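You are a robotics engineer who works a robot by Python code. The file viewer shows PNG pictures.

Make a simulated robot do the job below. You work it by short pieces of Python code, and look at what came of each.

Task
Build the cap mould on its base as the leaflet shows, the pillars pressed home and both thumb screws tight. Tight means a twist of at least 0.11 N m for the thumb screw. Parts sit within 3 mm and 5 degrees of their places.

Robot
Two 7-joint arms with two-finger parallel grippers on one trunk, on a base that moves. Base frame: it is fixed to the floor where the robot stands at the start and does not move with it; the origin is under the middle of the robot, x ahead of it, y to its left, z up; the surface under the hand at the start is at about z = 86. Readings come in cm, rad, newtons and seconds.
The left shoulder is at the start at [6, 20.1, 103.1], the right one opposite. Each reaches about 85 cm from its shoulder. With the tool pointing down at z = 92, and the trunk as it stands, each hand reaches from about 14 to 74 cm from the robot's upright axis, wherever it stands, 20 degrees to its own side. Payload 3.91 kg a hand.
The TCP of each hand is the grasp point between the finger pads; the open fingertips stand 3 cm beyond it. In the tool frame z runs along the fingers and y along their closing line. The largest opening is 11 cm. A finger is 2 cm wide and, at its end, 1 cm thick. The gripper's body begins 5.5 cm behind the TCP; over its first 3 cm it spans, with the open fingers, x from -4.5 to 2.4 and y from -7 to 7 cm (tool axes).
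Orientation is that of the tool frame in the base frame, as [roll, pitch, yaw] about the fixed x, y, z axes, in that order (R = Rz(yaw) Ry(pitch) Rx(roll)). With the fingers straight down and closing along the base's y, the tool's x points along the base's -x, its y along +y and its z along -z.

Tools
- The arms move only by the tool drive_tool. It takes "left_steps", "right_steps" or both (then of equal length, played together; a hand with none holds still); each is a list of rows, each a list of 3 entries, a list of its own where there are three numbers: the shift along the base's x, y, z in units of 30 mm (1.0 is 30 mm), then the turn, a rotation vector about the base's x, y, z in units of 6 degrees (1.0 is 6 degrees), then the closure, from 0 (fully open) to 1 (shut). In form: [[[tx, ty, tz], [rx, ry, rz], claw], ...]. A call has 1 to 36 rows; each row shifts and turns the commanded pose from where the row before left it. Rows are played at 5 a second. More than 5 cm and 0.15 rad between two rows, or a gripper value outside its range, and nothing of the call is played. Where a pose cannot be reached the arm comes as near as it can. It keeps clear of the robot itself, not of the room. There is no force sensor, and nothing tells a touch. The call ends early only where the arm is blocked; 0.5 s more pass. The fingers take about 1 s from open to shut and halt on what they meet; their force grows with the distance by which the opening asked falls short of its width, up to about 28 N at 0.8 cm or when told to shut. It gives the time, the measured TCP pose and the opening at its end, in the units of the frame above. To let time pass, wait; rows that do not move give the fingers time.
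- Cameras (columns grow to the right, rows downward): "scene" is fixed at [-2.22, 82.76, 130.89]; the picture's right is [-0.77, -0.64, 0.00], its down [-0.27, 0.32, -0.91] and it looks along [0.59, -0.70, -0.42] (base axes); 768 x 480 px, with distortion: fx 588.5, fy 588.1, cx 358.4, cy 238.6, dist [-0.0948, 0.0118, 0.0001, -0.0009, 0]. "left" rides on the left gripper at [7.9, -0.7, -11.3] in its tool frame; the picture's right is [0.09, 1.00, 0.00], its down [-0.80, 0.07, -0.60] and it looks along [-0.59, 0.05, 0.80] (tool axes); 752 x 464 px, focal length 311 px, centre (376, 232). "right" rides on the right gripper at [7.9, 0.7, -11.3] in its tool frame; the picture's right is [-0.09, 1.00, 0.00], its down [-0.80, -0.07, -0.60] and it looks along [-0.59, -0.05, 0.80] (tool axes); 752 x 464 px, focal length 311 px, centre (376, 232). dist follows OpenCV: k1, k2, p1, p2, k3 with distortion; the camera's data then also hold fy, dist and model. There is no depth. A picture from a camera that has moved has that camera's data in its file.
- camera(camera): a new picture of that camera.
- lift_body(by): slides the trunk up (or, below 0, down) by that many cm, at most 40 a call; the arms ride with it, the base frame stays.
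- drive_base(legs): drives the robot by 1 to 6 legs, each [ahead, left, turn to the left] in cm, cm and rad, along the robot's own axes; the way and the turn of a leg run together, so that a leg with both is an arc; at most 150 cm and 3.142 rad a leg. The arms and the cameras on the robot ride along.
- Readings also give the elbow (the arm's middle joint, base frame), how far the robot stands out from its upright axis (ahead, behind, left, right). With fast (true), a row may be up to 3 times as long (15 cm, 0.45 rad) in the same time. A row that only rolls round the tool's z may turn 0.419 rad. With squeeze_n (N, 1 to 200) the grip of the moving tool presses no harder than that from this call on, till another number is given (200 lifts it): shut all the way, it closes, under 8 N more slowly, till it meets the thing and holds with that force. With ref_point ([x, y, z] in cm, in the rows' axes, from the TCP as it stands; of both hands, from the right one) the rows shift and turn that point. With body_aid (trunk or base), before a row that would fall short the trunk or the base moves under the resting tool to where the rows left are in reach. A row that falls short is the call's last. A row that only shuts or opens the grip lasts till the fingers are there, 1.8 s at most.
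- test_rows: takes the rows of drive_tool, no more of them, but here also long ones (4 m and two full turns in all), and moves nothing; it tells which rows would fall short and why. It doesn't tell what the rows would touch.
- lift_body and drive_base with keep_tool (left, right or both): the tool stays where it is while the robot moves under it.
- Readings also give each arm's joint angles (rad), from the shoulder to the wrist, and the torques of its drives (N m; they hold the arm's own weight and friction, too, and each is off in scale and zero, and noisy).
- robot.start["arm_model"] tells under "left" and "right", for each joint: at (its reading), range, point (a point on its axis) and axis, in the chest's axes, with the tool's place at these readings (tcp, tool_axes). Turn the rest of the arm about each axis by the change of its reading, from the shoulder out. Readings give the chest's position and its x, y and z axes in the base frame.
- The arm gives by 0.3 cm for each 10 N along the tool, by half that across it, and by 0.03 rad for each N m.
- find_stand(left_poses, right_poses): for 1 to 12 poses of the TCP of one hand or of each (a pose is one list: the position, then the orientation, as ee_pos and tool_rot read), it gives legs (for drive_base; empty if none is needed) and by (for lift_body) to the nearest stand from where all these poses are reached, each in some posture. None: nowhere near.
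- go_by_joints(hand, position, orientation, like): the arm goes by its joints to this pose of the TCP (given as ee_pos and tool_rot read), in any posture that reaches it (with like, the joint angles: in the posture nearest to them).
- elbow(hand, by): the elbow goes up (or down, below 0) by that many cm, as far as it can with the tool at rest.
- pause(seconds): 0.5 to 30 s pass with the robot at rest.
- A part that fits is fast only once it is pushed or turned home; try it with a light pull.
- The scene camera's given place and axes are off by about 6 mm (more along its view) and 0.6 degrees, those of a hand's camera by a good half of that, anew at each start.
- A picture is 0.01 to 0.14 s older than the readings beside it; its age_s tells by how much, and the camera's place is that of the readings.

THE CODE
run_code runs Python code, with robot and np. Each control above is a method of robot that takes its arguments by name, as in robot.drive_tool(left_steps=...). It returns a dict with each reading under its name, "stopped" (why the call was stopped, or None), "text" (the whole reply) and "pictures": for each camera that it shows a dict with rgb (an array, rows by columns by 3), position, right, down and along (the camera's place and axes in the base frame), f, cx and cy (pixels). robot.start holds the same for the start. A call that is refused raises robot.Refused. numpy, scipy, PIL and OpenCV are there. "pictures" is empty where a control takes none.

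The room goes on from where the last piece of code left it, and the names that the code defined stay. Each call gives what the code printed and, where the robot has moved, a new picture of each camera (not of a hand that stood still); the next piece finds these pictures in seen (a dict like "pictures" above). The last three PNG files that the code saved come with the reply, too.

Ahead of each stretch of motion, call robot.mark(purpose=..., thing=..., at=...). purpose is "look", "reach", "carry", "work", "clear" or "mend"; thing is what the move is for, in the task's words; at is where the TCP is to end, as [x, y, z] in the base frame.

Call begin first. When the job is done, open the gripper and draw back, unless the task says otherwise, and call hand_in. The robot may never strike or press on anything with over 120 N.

Request:
begin()

```text
The code runs in /workdir/runs/start0.
time_s: 0.0
left_ee_pos: [35.41, 38.95, 115.08]
left_tool_rot: [-3.141, -0.003, -3.141]
left_opening: 10.99
left_joint angles: [0.188, -0.031, -0.026, 1.497, -0.342, 1.595, -0.237]
left_joint torques: [-2.43, -6.64, 2.56, -5.73, 0.05, 0.01, 0.04]
left_elbow: [4.99, 31.64, 134.55]
right_ee_pos: [37.44, 4.21, 120.18]
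right_tool_rot: [-3.141, -0.001, 3.141]
right_opening: 11.0
right_joint angles: [-0.927, 0.508, -0.129, 1.14, -0.18, 1.751, 0.796]
right_joint torques: [-3.05, -10.1, 1.38, -7.06, 0.02, -0.05, 0.04]
right_elbow: [15.65, -17.85, 135.37]
trunk travel left (down, up): [-47.5, 11.5]
robot x, y, heading: [-0.08, 0.06, -0.0]
stands out: [42.8, 28.7, 46.0, 29.7]
chest position: [0.1, 0.15, 103.11]
chest axes: [[1.0, 0.0, -0.0012], [0.0, 1.0, -0.0009], [0.0012, 0.0009, 1.0]]
at 0 s; pictures: scene, right, left
```

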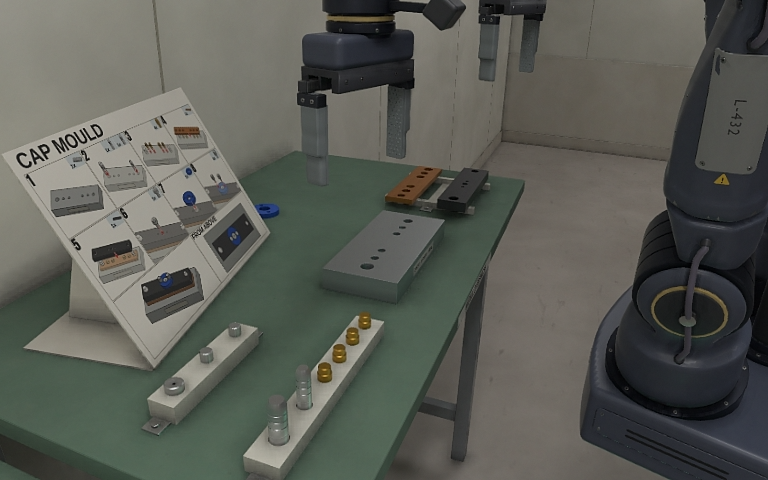

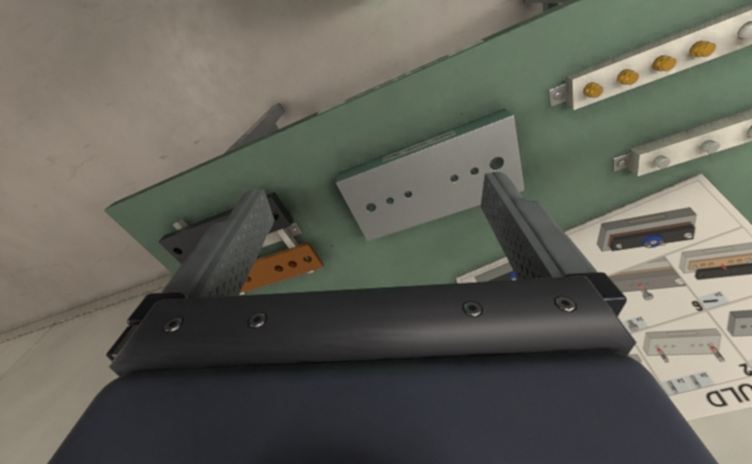

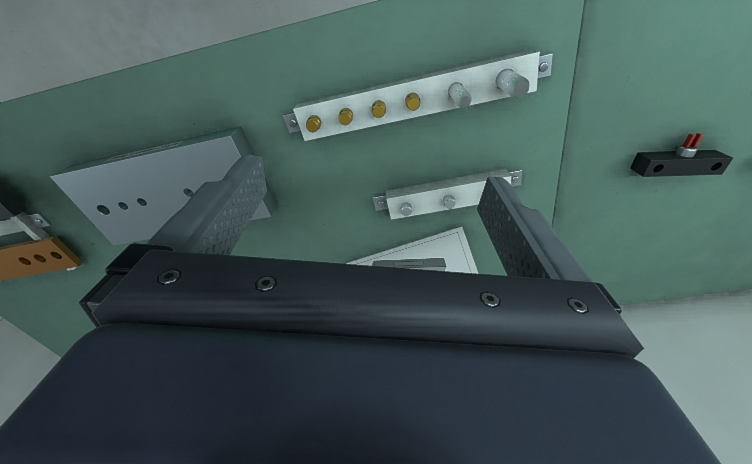

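```python
from PIL import Image
import cv2, os
print(robot.start.keys())
P=robot.start['pictures']
for k,v in P.items():
    print(k,{a:(b if a!='rgb' else b.shape) for a,b in v.items()})
def crop(img,box,s,name):
    im=Image.fromarray(img).crop(box); im=im.resize((int(im.width*s),int(im.height*s)),Image.LANCZOS); im.save(name)
crop(P['scene']['rgb'],(0,80,280,380),4,'a.png')
crop(P['scene']['rgb'],(130,280,400,480),4,'b.png')
crop(P['scene']['rgb'],(240,140,520,320),4,'c.png')
print(robot.start['arm_model'])
```

```text
dict_keys(['stopped', 'text', 'time_s', 'left_ee_pos', 'left_tool_rot', 'left_opening', 'left_joint angles', 'left_joint torques', 'left_elbow', 'right_ee_pos', 'right_tool_rot', 'right_opening', 'right_joint angles', 'right_joint torques', 'right_elbow', 'trunk travel left (down, up)', 'robot x, y, heading', 'stands out', 'chest position', 'chest axes', 'pictures', 'arm_model'])
scene {'position': array([ -2.22,  82.76, 130.89]), 'right': array([-0.7651, -0.644 ,  0.    ]), 'down': array([-0.2685,  0.319 , -0.9089]), 'along': array([ 0.5853, -0.6954, -0.4169]), 'f': 588.5, 'cx': 358.4, 'cy': 238.6, 'fy': 588.1, 'dist': array([-0.0948,  0.0118,  0.0001, -0.0009,  0.    ]), 'model': 'radial', 'age_s': 0.047, 'rgb': (480, 768, 3)}
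right {'position': array([ 29.63,   4.88, 131.78]), 'right': array([ 8.720e-02,  9.962e-01, -4.000e-04]), 'down': array([ 0.8014, -0.0699,  0.594 ]), 'along': array([ 0.5916, -0.0522, -0.8045]), 'f': 310.9, 'cx': 376.0, 'cy': 232.0, 'age_s': 0.03, 'rgb': (464, 752, 3)}
left {'position': array([ 27.63,  38.33, 126.29]), 'right': array([-0.0871,  0.9962, -0.0018]), 'down': array([0.801 , 0.0711, 0.5944]), 'along': array([ 0.5923,  0.0503, -0.8041]), 'f': 310.9, 'cx': 376.0, 'cy': 232.0, 'age_s': 0.044, 'rgb': (464, 752, 3)}
{'left': {'at': [0.18867, -0.03107, -0.02618, 1.49819, -0.34261, 1.59506, -0.23702], 'range': [[-2.25147, 2.25147], [-1.46608, 2.05949], [-2.56563, 2.56563], [0.03491, 2.6529], [-2.86234, 2.86234], [-2.00713, 2.00713], [-3.00197, 3.00197]], 'point': [[5.89, 14.54, -15.08], [5.87, 20.04, 0.05], [5.55, 23.45, 9.59], [4.8, 31.41, 31.86], [14.5, 33.76, 32.12], [35.12, 38.74, 32.67], [35.13, 38.74, 25.67]], 'axis': [[-0.0012, 0.342, 0.9397], [-0.1871, 0.923, -0.3362], [0.0317, -0.3364, -0.9412], [-0.2128, 0.9178, -0.3352], [-0.9717, -0.2347, -0.026], [-0.2348, 0.972, 0.0006], [-0.0015, -0.001, 1.0]], 'slides': [False, False, False, False, False, False, False], 'tcp': [35.15, 38.76, 12.17], 'tool_axes': [[-1.0, 0.0, -0.0015], [0.0, 1.0, 0.001], [0.0015, 0.001, -1.0]]}, 'right': {'at': [-0.92625, 0.50789, -0.12846, 1.13987, -0.18029, 1.75022, 0.79622], 'range': [[-2.25147, 2.25147], [-1.46608, 2.05949], [-2.56563, 2.56563], [0.03491, 2.6529], [-2.86234, 2.86234], [-2.00713, 2.00713], [-3.00197, 3.00197]], 'point': [[5.89, -14.71, -15.1], [5.87, -20.24, 0.01], [8.82, -19.58, 9.69], [15.71, -18.05, 32.27], [22.58, -11.03, 34.07], [37.17, 3.88, 37.9], [37.18, 3.89, 30.9]], 'axis': [[0.0012, 0.3438, -0.9391], [-0.7996, 0.5643, 0.2056], [0.2911, 0.0647, 0.9545], [-0.7258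, 0.665, 0.1763], [0.6879, 0.7031, 0.1802], [-0.7147, 0.6994, -0.0002], [0.0014, 0.0011, -1.0]], 'slides': [False, False, False, False, False, False, False], 'tcp': [37.2, 3.91, 17.4], 'tool_axes': [[-1.0, 0.0, -0.0014], [0.0, 1.0, 0.0011], [0.0014, 0.0011, -1.0]]}}
at 0 s; pictures: a.png, b.png, c.png
```

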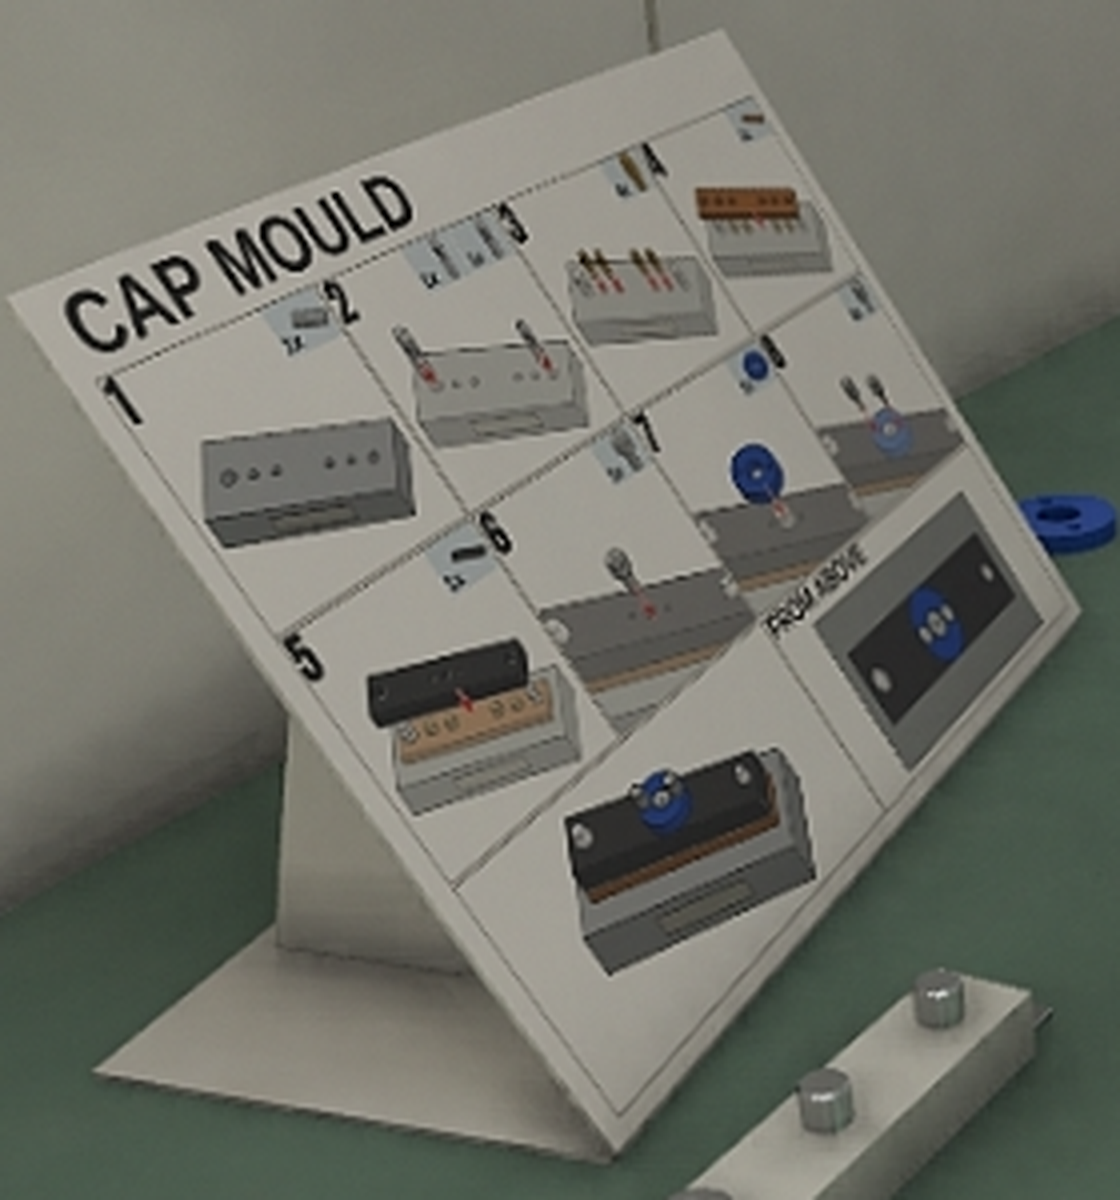

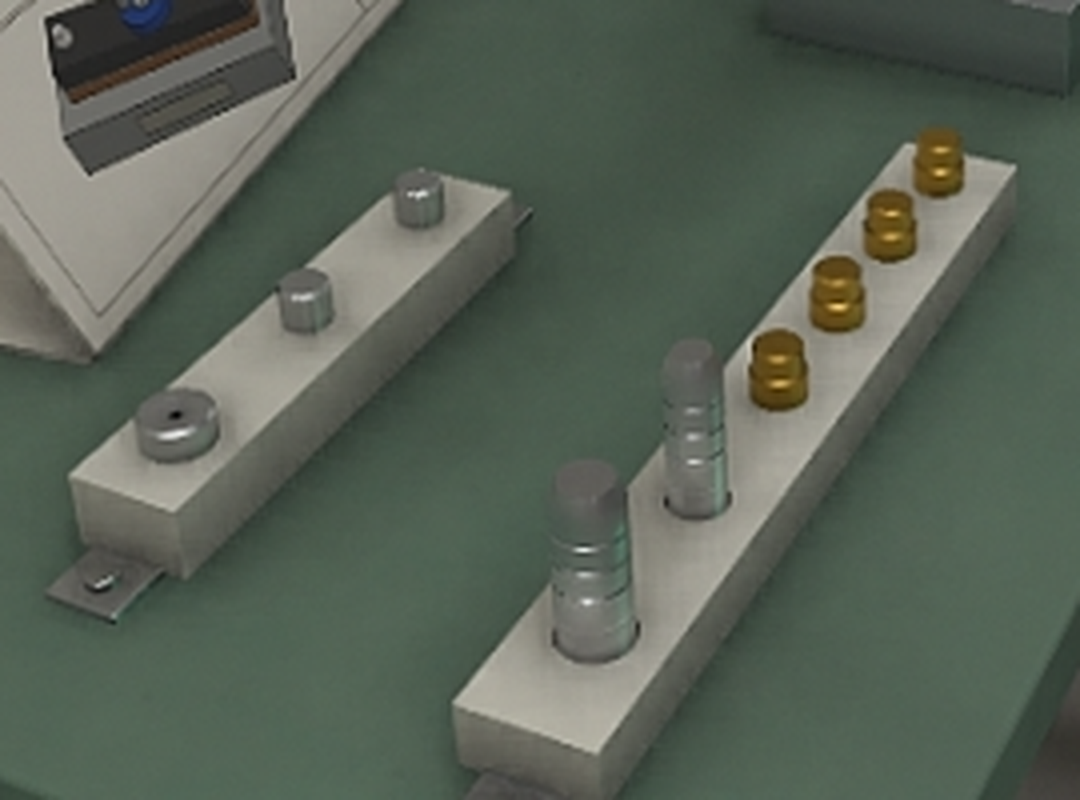

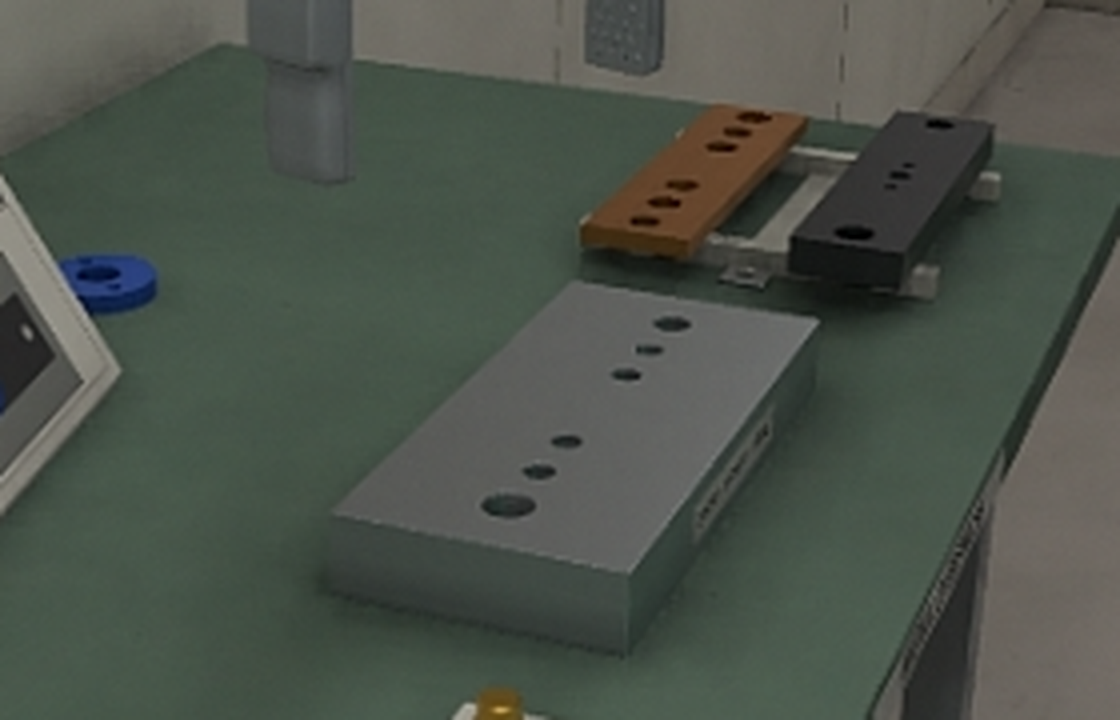

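```python
crop(P['right']['rgb'],(440,150,752,464),3.5,'a.png')
crop(P['left']['rgb'],(260,30,580,260),4,'b.png')
src=np.float32([[3,154],[181,88],[270,232],[154,368]])
W,H=1400,1000
M=cv2.getPerspectiveTransform(src,np.float32([[0,0],[W,0],[W,H],[0,H]]))
Image.fromarray(cv2.warpPerspective(P['scene']['rgb'],M,(W,H),flags=cv2.INTER_CUBIC)).save('c.png')
```

```text
at 0 s; pictures: a.png, b.png, c.png
```

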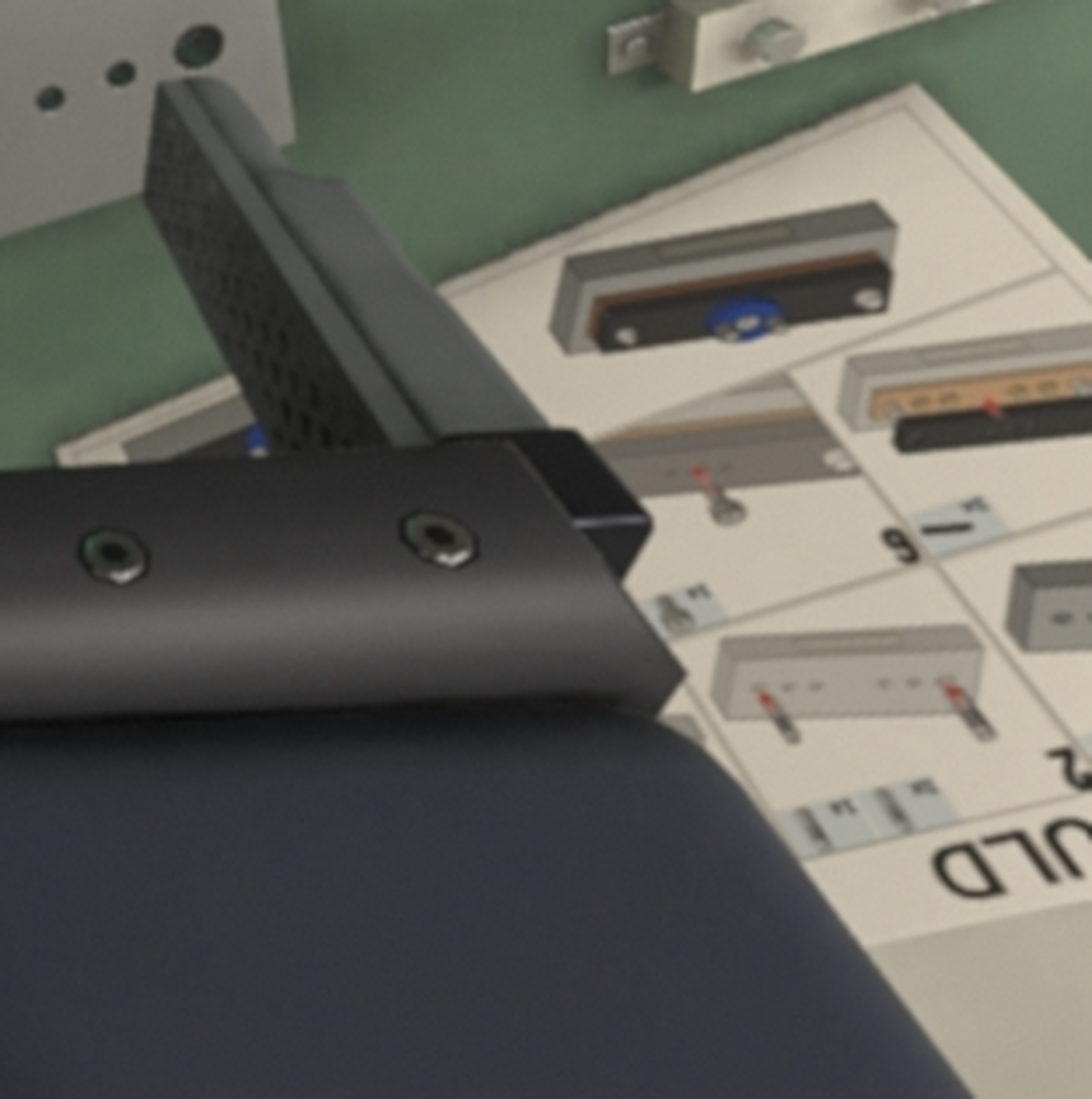

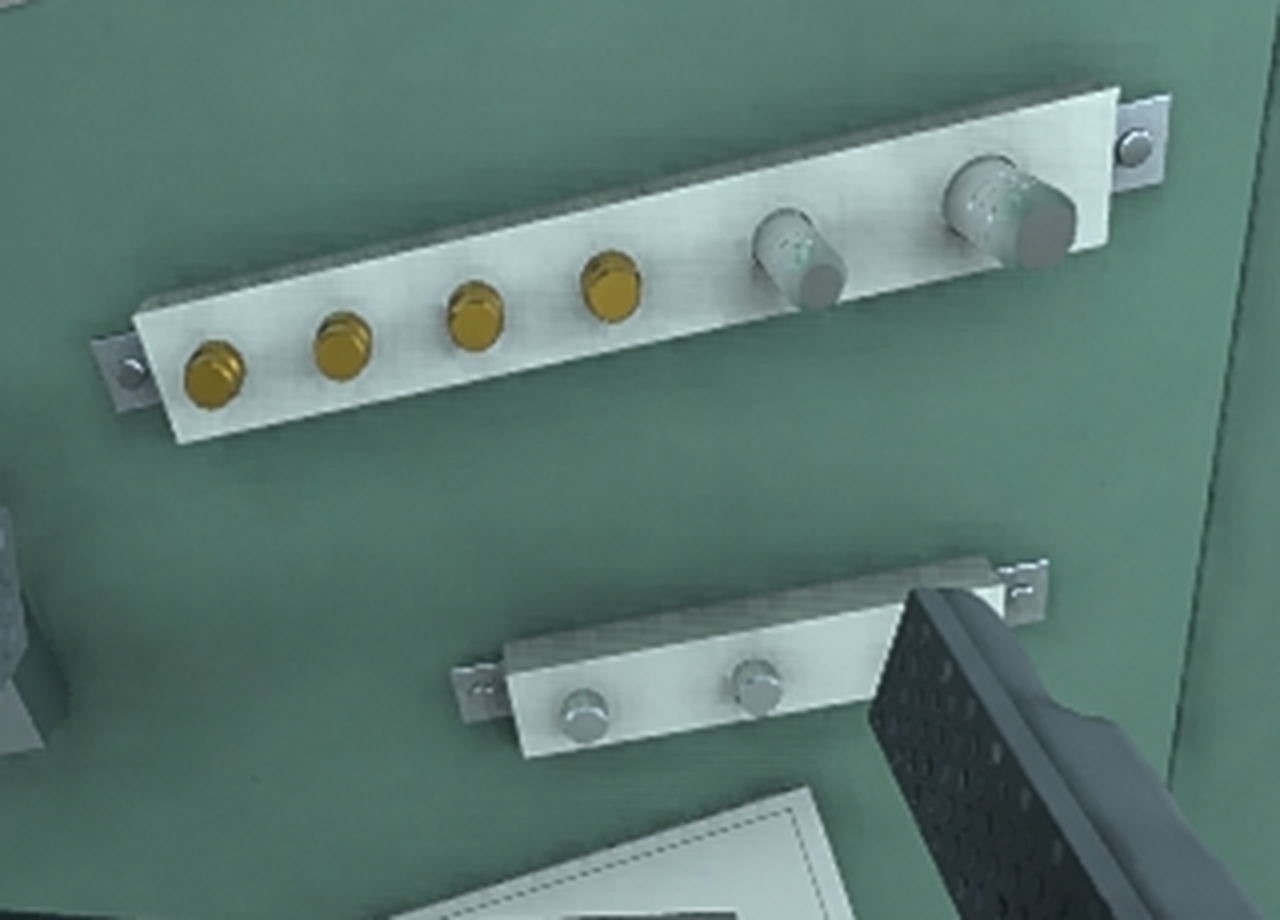

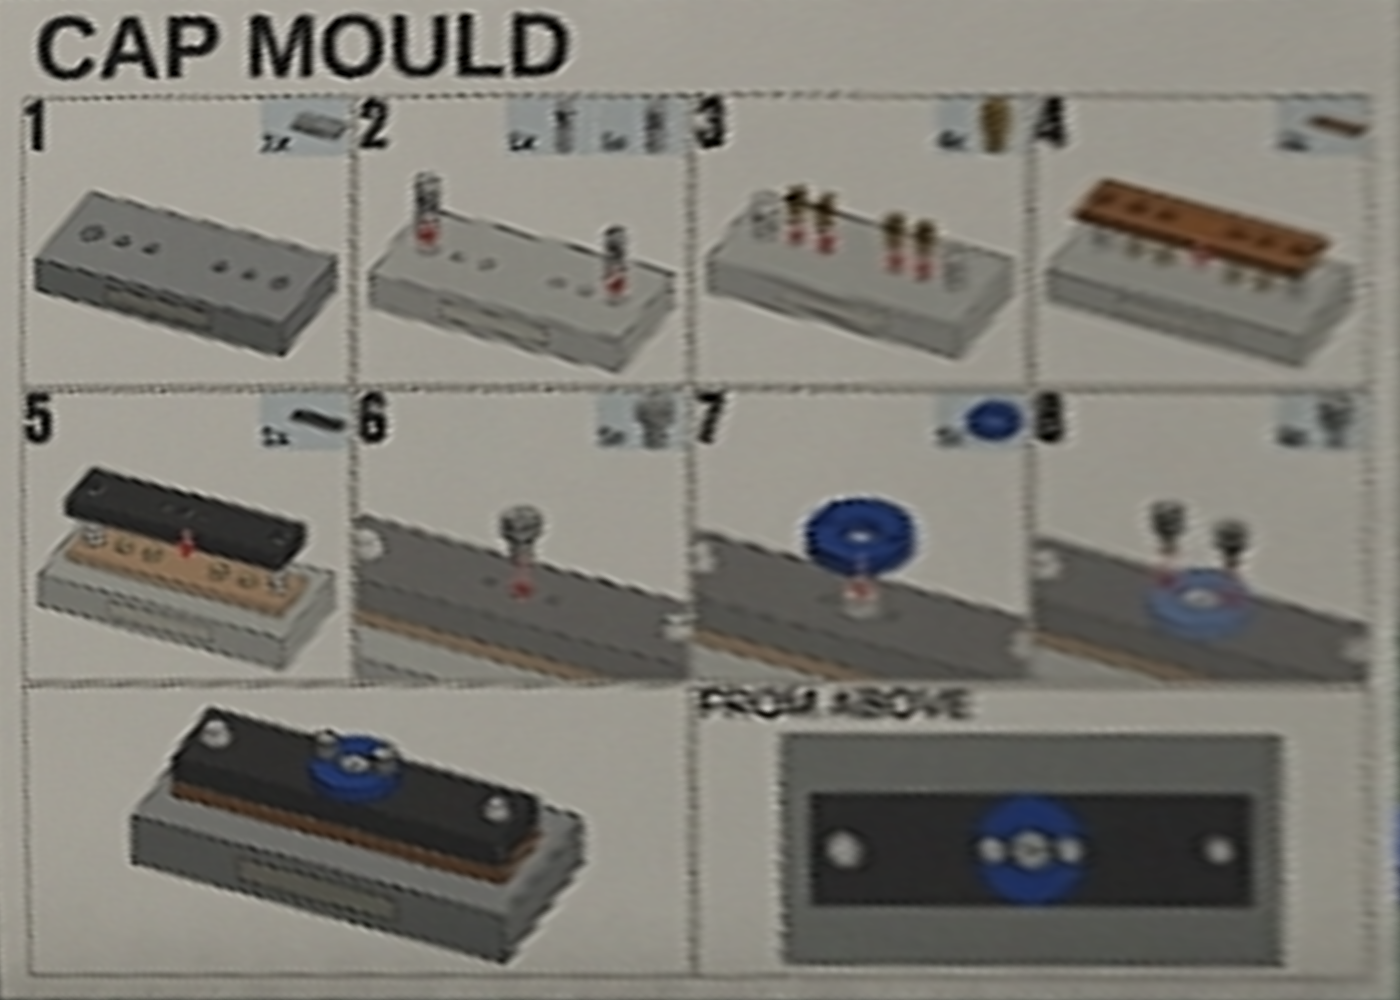

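```python
from scipy.spatial.transform import Rotation as Rot
from scipy.optimize import least_squares
np.set_printoptions(precision=3,suppress=True,linewidth=160)
def ray(c,uv):
    u,v=uv
    if 'dist' in c:
        K=np.array([[c['f'],0,c['cx']],[0,c['fy'],c['cy']],[0,0,1]])
        x,y=cv2.undistortPoints(np.array([[[u,v]]],float),K,np.array(c['dist']))[0,0]
    else:
        x,y=(u-c['cx'])/c['f'],(v-c['cy'])/c['f']
    d=x*np.array(c['right'])+y*np.array(c['down'])+np.array(c['along'])
    return np.array(c['position'],float),d/np.linalg.norm(d)
def proj(c,p):
    q=np.atleast_2d(np.array(p,float))-c['position']
    z=q@c['along'];x=q@c['right']/z;y=q@c['down']/z
    if 'dist' in c:
        k1,k2,p1,p2,k3=c['dist'];r2=x*x+y*y;g=1+k1*r2+k2*r2*r2+k3*r2**3
        x,y=x*g+2*p1*x*y+p2*(r2+2*x*x),y*g+p1*(r2+2*y*y)+2*p2*x*y
    o=np.stack([c['cx']+c['f']*x,c['cy']+c.get('fy',c['f'])*y],1)
    return o[0] if np.ndim(p)==1 else o
def onz(c,uv,z):
    o,d=ray(c,uv);return o+d*(z-o[2])/d[2]
def tri(obs):
    A=np.zeros((3,3));b=np.zeros(3)
    for c,uv in obs:
        o,d=ray(c,uv);M=np.eye(3)-np.outer(d,d);A+=M;b+=M@o
    p=np.linalg.solve(A,b)
    return p,[np.round(proj(c,p)-uv,1) for c,uv in obs]
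from PIL import ImageDraw
def gcrop(img,box,s,name,step=10,pts=None,gain=1):
    a=np.clip(img.astype(float)*gain,0,255).astype(np.uint8)
    im=Image.fromarray(a).crop(box); im=im.resize((int(im.width*s),int(im.height*s)),Image.BICUBIC)
    d=ImageDraw.Draw(im)
    for u in range((box[0]//step+1)*step,box[2],step):
        X=(u-box[0]+.5)*s; d.line([X,0,X,8],fill='yellow'); d.text((X-8,9),str(u),fill='yellow')
    for v in range((box[1]//step+1)*step,box[3],step):
        Y=(v-box[1]+.5)*s; d.line([0,Y,8,Y],fill='yellow'); d.text((10,Y-5),str(v),fill='yellow')
    if pts is not None:
        for u,v in pts:
            X=(u-box[0]+.5)*s;Y=(v-box[1]+.5)*s
            d.ellipse([X-1.5,Y-1.5,X+1.5,Y+1.5],fill='red')
    im.save(name)
P0=P
gcrop(P['right']['rgb'],(320,100,540,250),6,'a.png')
gcrop(P['left']['rgb'],(0,110,290,290),5,'b.png')
gcrop(P['scene']['rgb'],(310,155,500,310),7,'c.png',gain=1.4)
```

```text
at 0 s; pictures: a.png, b.png, c.png
```

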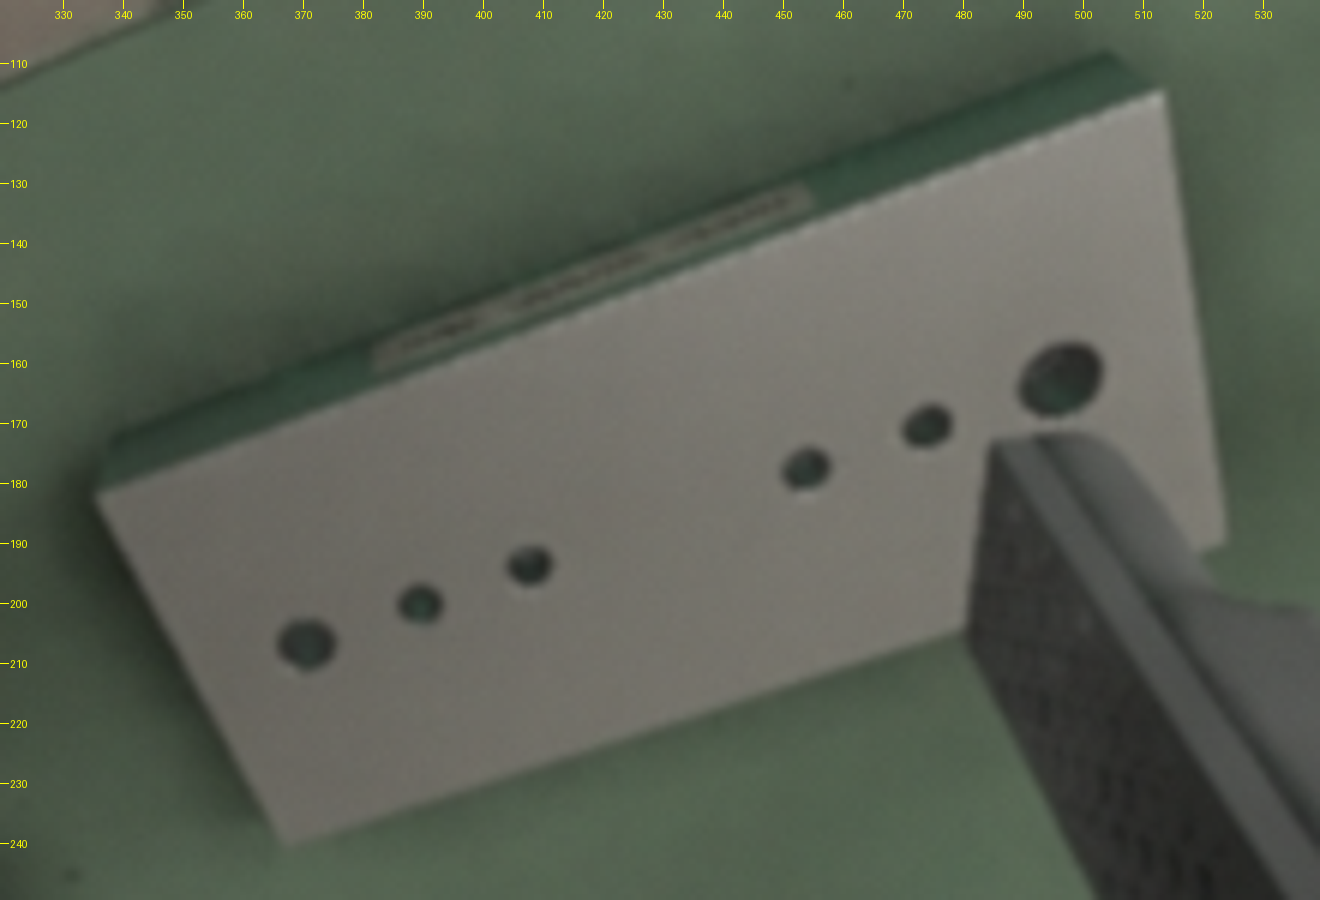

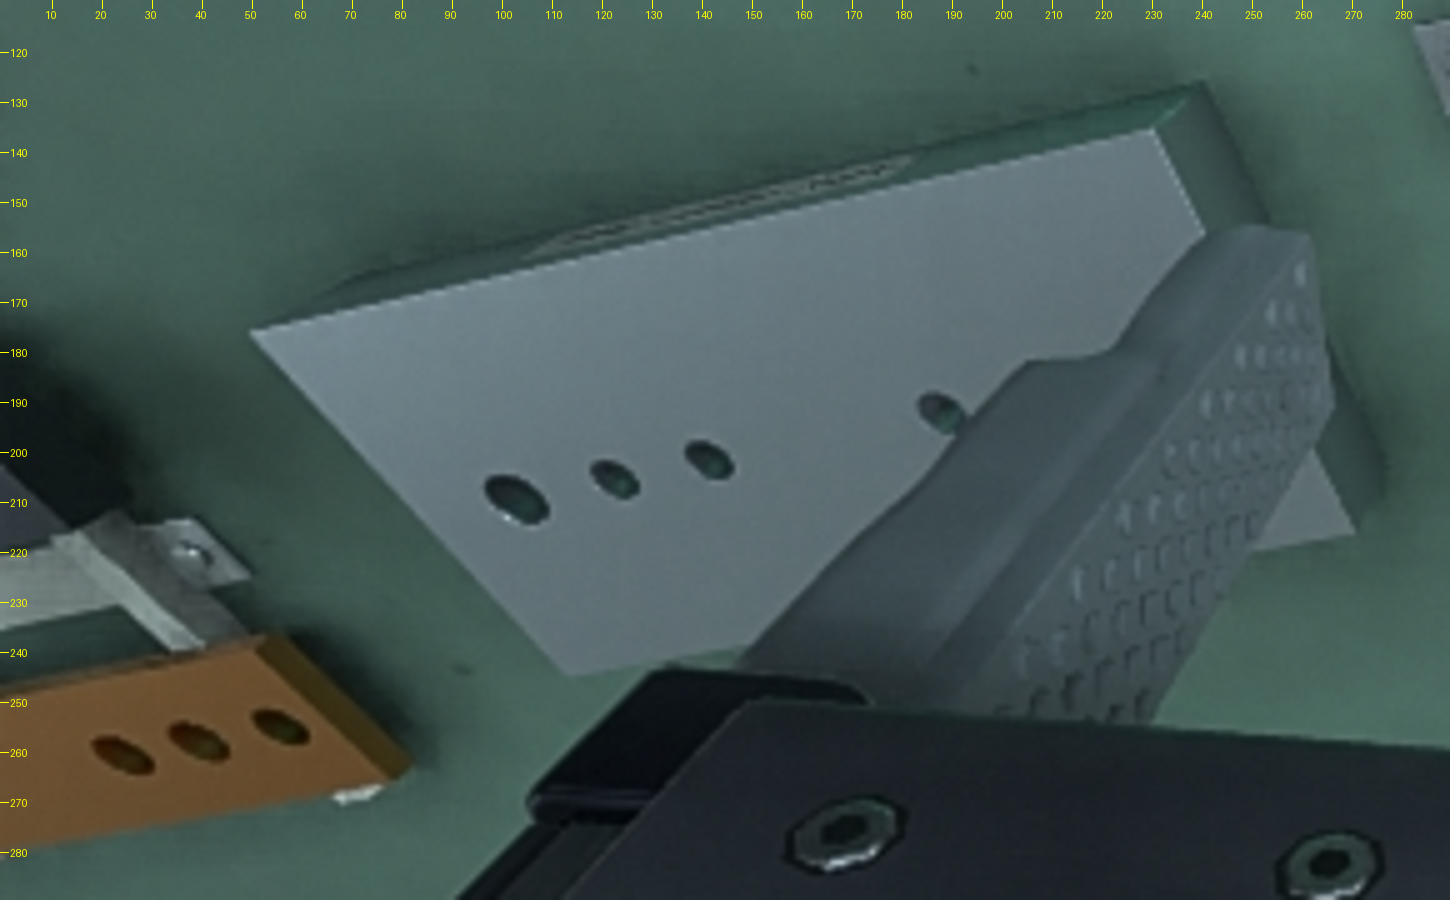

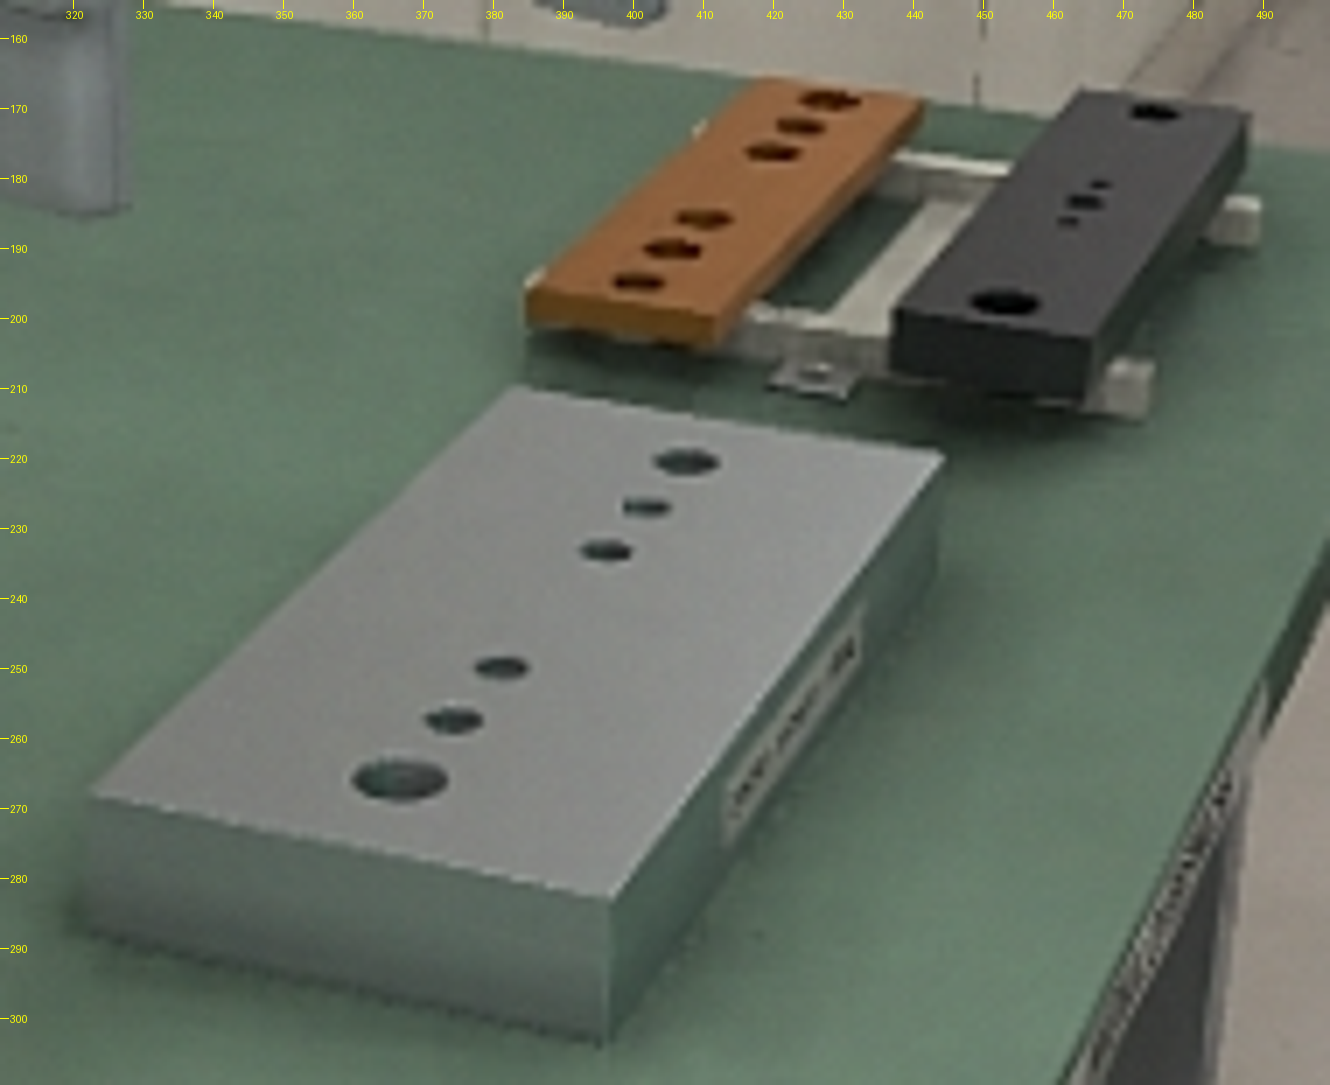

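```python
S,R_,L=P0['scene'],P0['right'],P0['left']
feat={
'h1':dict(S=(366.6,265.9),R=(496.3,162.6)),
'h2':dict(S=(374.3,257.4),R=(474.1,170.4)),
'h3':dict(S=(381.1,249.9),R=(453.8,177.5),L=(187.8,192.1)),
'h4':dict(S=(396.0,233.2),R=(407.7,193.6),L=(141.4,201.4)),
'h5':dict(S=(401.7,227.0),R=(389.6,200.1),L=(122.5,205.4)),
'h6':dict(S=(407.5,220.5),R=(370.6,206.8),L=(102.9,209.4)),
'cFL':dict(S=(396.7,282.8),R=(513.6,114.3),L=(230.1,135.0)),
'cFR':dict(S=(444.4,219.4),R=(335.2,181.8),L=(49.4,175.6)),
'cBR':dict(S=(382.8,209.5),R=(367.2,241.0),L=(113.3,244.8)),
'cBL':dict(S=(322.3,267.6),R=(523.8,189.7),L=(270.5,216.2)),
'cFLb':dict(S=(395.8,304),R=(504.5,107.5),L=(239.8,125.6)),
}
C={'S':S,'R':R_,'L':L}
for k,v in feat.items():
    print(k,*tri([(C[a],np.array(b)) for a,b in v.items()]))
    if 'L' in v: print('    RL',*tri([(C[a],np.array(b)) for a,b in v.items() if a!='S']))
gcrop(P0['right']['rgb'],(540,0,752,190),6,'a.png')
gcrop(P0['left']['rgb'],(275,40,560,230),5,'b.png')
gcrop(P0['scene']['rgb'],(135,300,395,480),5.5,'c.png',gain=1.3)
```

```text
h1 [49.222 20.352 89.493] [array([-2.8, -2. ]), array([-1.4, -3.5])]
h2 [50.17  17.282 89.488] [array([-2.8, -2. ]), array([-1.4, -3.5])]
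h3 [50.889 14.476 89.347] [array([-2.2, -0.8]), array([-0.9, -5. ]), array([-0.9,  3. ])]
    RL [51.12  14.556 89.269] [array([-0.6, -3.8]), array([0.4, 4.2])]
h4 [53.027  7.569 89.316] [array([-2.1, -0.6]), array([-0.9, -4.9]), array([-1.2,  3.1])]
    RL [53.294  7.618 89.175] [array([-0.6, -3.8]), array([0.4, 4.2])]
h5 [53.927  4.7   89.308] [array([-2.1, -0.7]), array([-1.1, -4.9]), array([-1.1,  3. ])]
    RL [54.187  4.751 89.211] [array([-0.7, -3.8]), array([0.4, 4.2])]
h6 [54.887  1.621 89.295] [array([-2.1, -0.6]), array([-1.1, -4.9]), array([-1.3,  3.1])]
    RL [55.17   1.653 89.166] [array([-0.7, -3.8]), array([0.4, 4.3])]
cFL [42.329 21.768 89.368] [array([-2.7, -0.9]), array([-0.7, -5.9]), array([-0.7,  3.1])]
    RL [42.531 21.876 89.349] [array([-0.2, -4.4]), array([0.6, 4.7])]
cFR [50.107 -3.288 89.168] [array([-2.3, -0.3]), array([-1.3, -5.1]), array([-1.6,  3.3])]
    RL [50.4   -3.285 88.97 ] [array([-0.8, -4. ]), array([0.9, 4.6])]
cBR [61.525  0.395 89.375] [array([-1.9, -0.6]), array([-1., -5.]), array([-1.6,  3.5])]
    RL [61.868  0.394 89.203] [array([-0.7, -4. ]), array([0.1, 4.5])]
cBL [53.861 25.237 89.399] [array([-2.2, -0.9]), array([-0.7, -4.8]), array([-1. ,  2.9])]
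    RL [54.119 25.348 89.283] [array([-0.6, -3.7]), array([0.2, 4. ])]
cFLb [42.371 21.738 85.784] [array([-2.5, -1.1]), array([-0.9, -5.7]), array([-0.1,  3.1])]
    RL [42.534 21.83  85.894] [array([-0.1, -4.4]), array([0.5, 4.7])]
at 0 s; pictures: a.png, b.png, c.png
```

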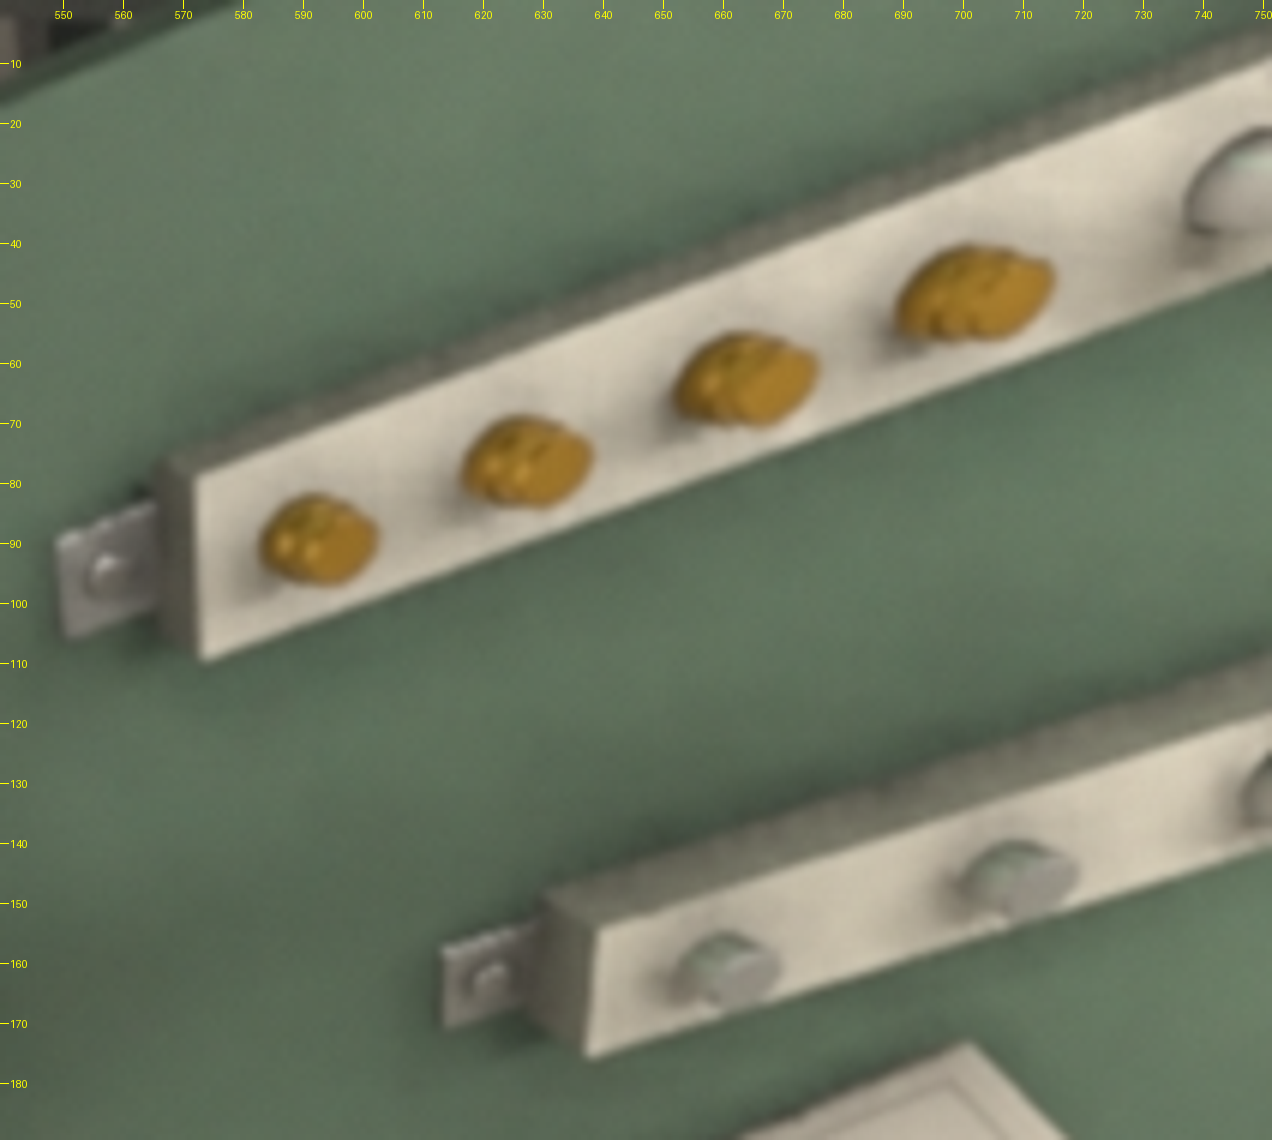

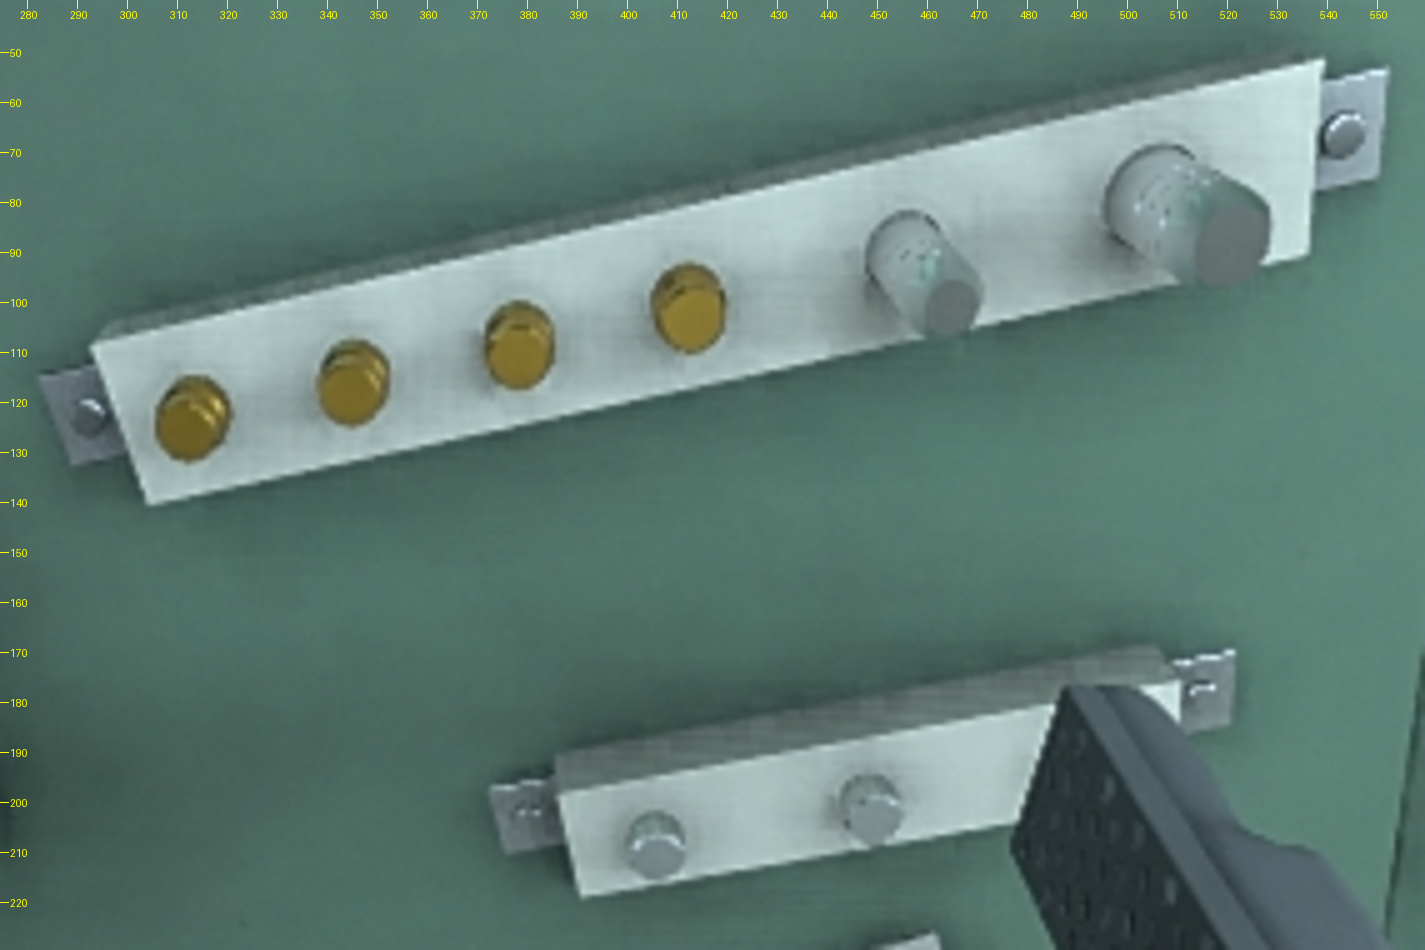

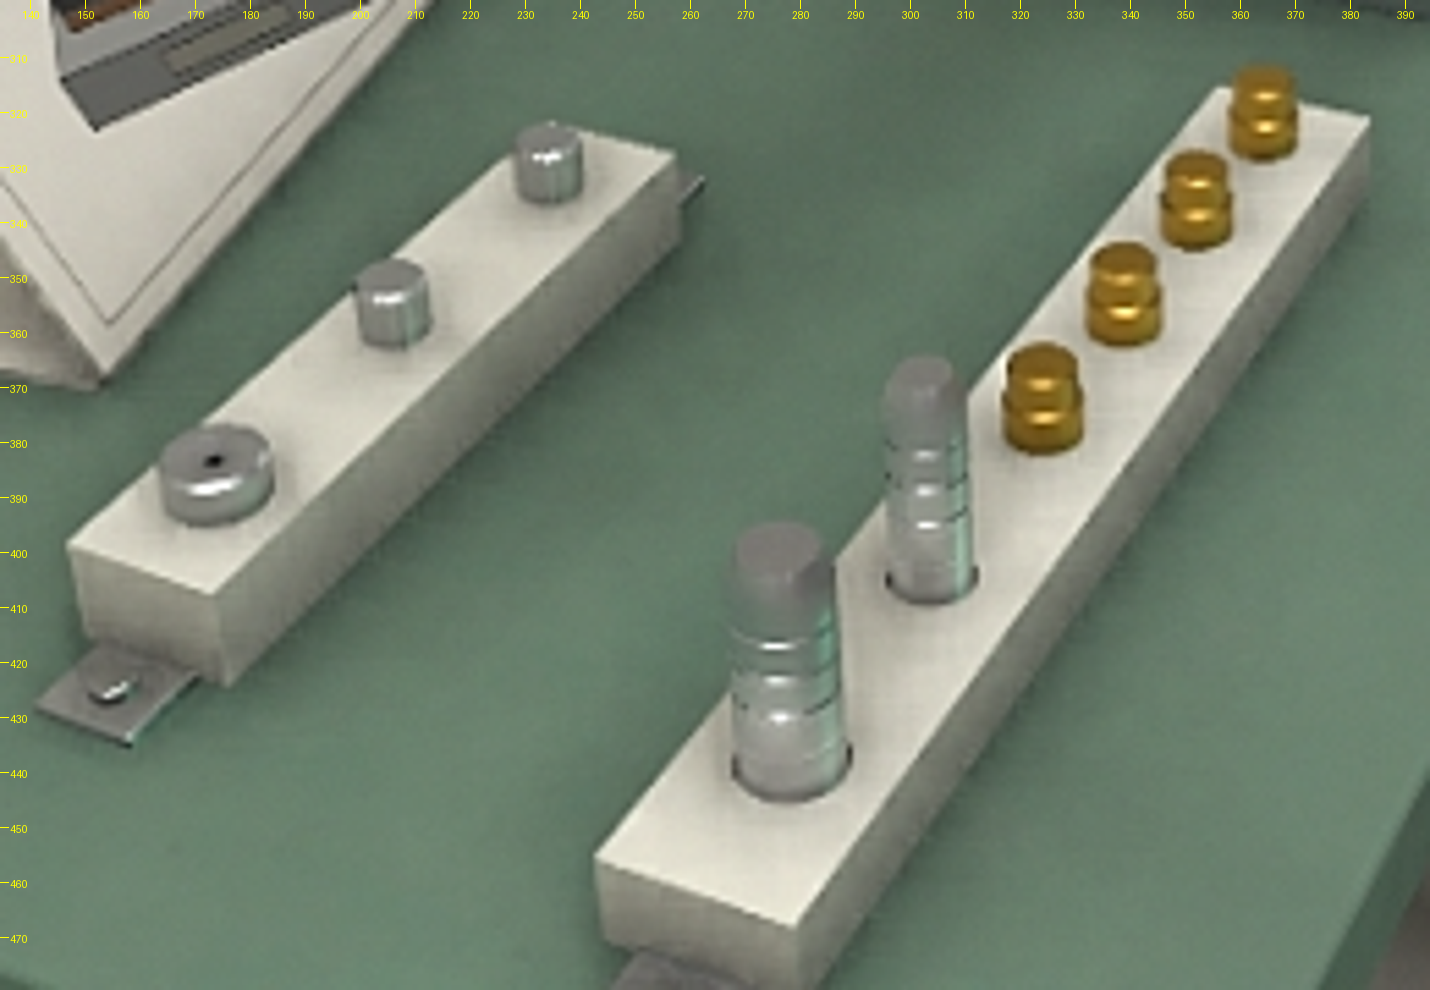

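```python
feat.update({
'Afr':dict(L=(292.7,108.3),R=(572,78.8),S=(383.6,320.6)),
'Abr':dict(L=(304,140.6),R=(573.5,109.8),S=(355.8,315.2)),
'Afl':dict(L=(539.5,51),S=(279.2,468)),
'Abl':dict(L=(536.3,90.3),S=(242.6,455.3)),
'Bfr':dict(L=(385.7,198.2),R=(639,154.5),S=(257.3,327.5)),
'Bbr':dict(L=(390.6,219.2),R=(636.8,175.8)),
'Bfl':dict(L=(510.6,175.3),S=(173.5,407.3)),
'c1':dict(L=(312.0,125.6),S=(364.3,314.3)),
'c2':dict(L=(344.6,118.6),S=(352,329.6)),
'c3':dict(L=(378.2,111.2),S=(338.7,346.6)),
'c4':dict(L=(412.6,103.8),S=(324,365.3)),
'pthin':dict(L=(464.7,101.2),S=(302.5,367.3)),
'pthick':dict(L=(520.8,88.8),S=(276,399)),
's1':dict(L=(405.7,210.3),S=(234.2,325.2),R=(663.5,163)),
's2':dict(L=(449,203.5),S=(205.7,350.4),R=(712.5,147.5)),
'o1':dict(L=(55.7,254.9),S=(400.7,194.7)),
'o2':dict(L=(39.3,257.9),S=(405.5,190.1)),
'o3':dict(L=(24.2,260.6),S=(409.9,185.7)),
})
def toolR(r): return Rot.from_euler('xyz',r).as_matrix()
for h,c in (('left',L),('right',R_)):
    Rt=toolR(robot.start[h+'_tool_rot']);p=np.array(robot.start[h+'_ee_pos'])
    print(h,Rt.T@(c['position']-p),Rt.T@c['right'],Rt.T@c['down'],Rt.T@c['along'])
    for x in(1,-1):
        for y in (5.5,-5.5): print(x,y,proj(c,p+Rt@np.array([x,y,3])))
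gcrop(P0['left']['rgb'],(200,140,560,280),4,'a.png',gain=1.3)
gcrop(P0['right']['rgb'],(200,160,560,300),4,'b.png',gain=1.3)
gcrop(P0['right']['rgb'],(150,180,340,310),7,'c.png',gain=1.5)
```

```text
left [  7.814  -0.622 -11.186] [0.087 0.996 0.001] [-0.799  0.07  -0.597] [-0.595  0.05   0.802]
1 5.5 [485.221 180.838]
1 -5.5 [264.883 163.146]
-1 5.5 [474.371 213.783]
-1 -5.5 [269.669 198.492]
right [  7.822   0.659 -11.593] [-0.087  0.996 -0.   ] [-0.801 -0.07  -0.595] [-0.592 -0.051  0.804]
1 5.5 [484.347 160.835]
1 -5.5 [268.783 178.166]
-1 5.5 [479.887 195.683]
-1 -5.5 [279.255 210.685]
at 0 s; pictures: a.png, b.png, c.png
```

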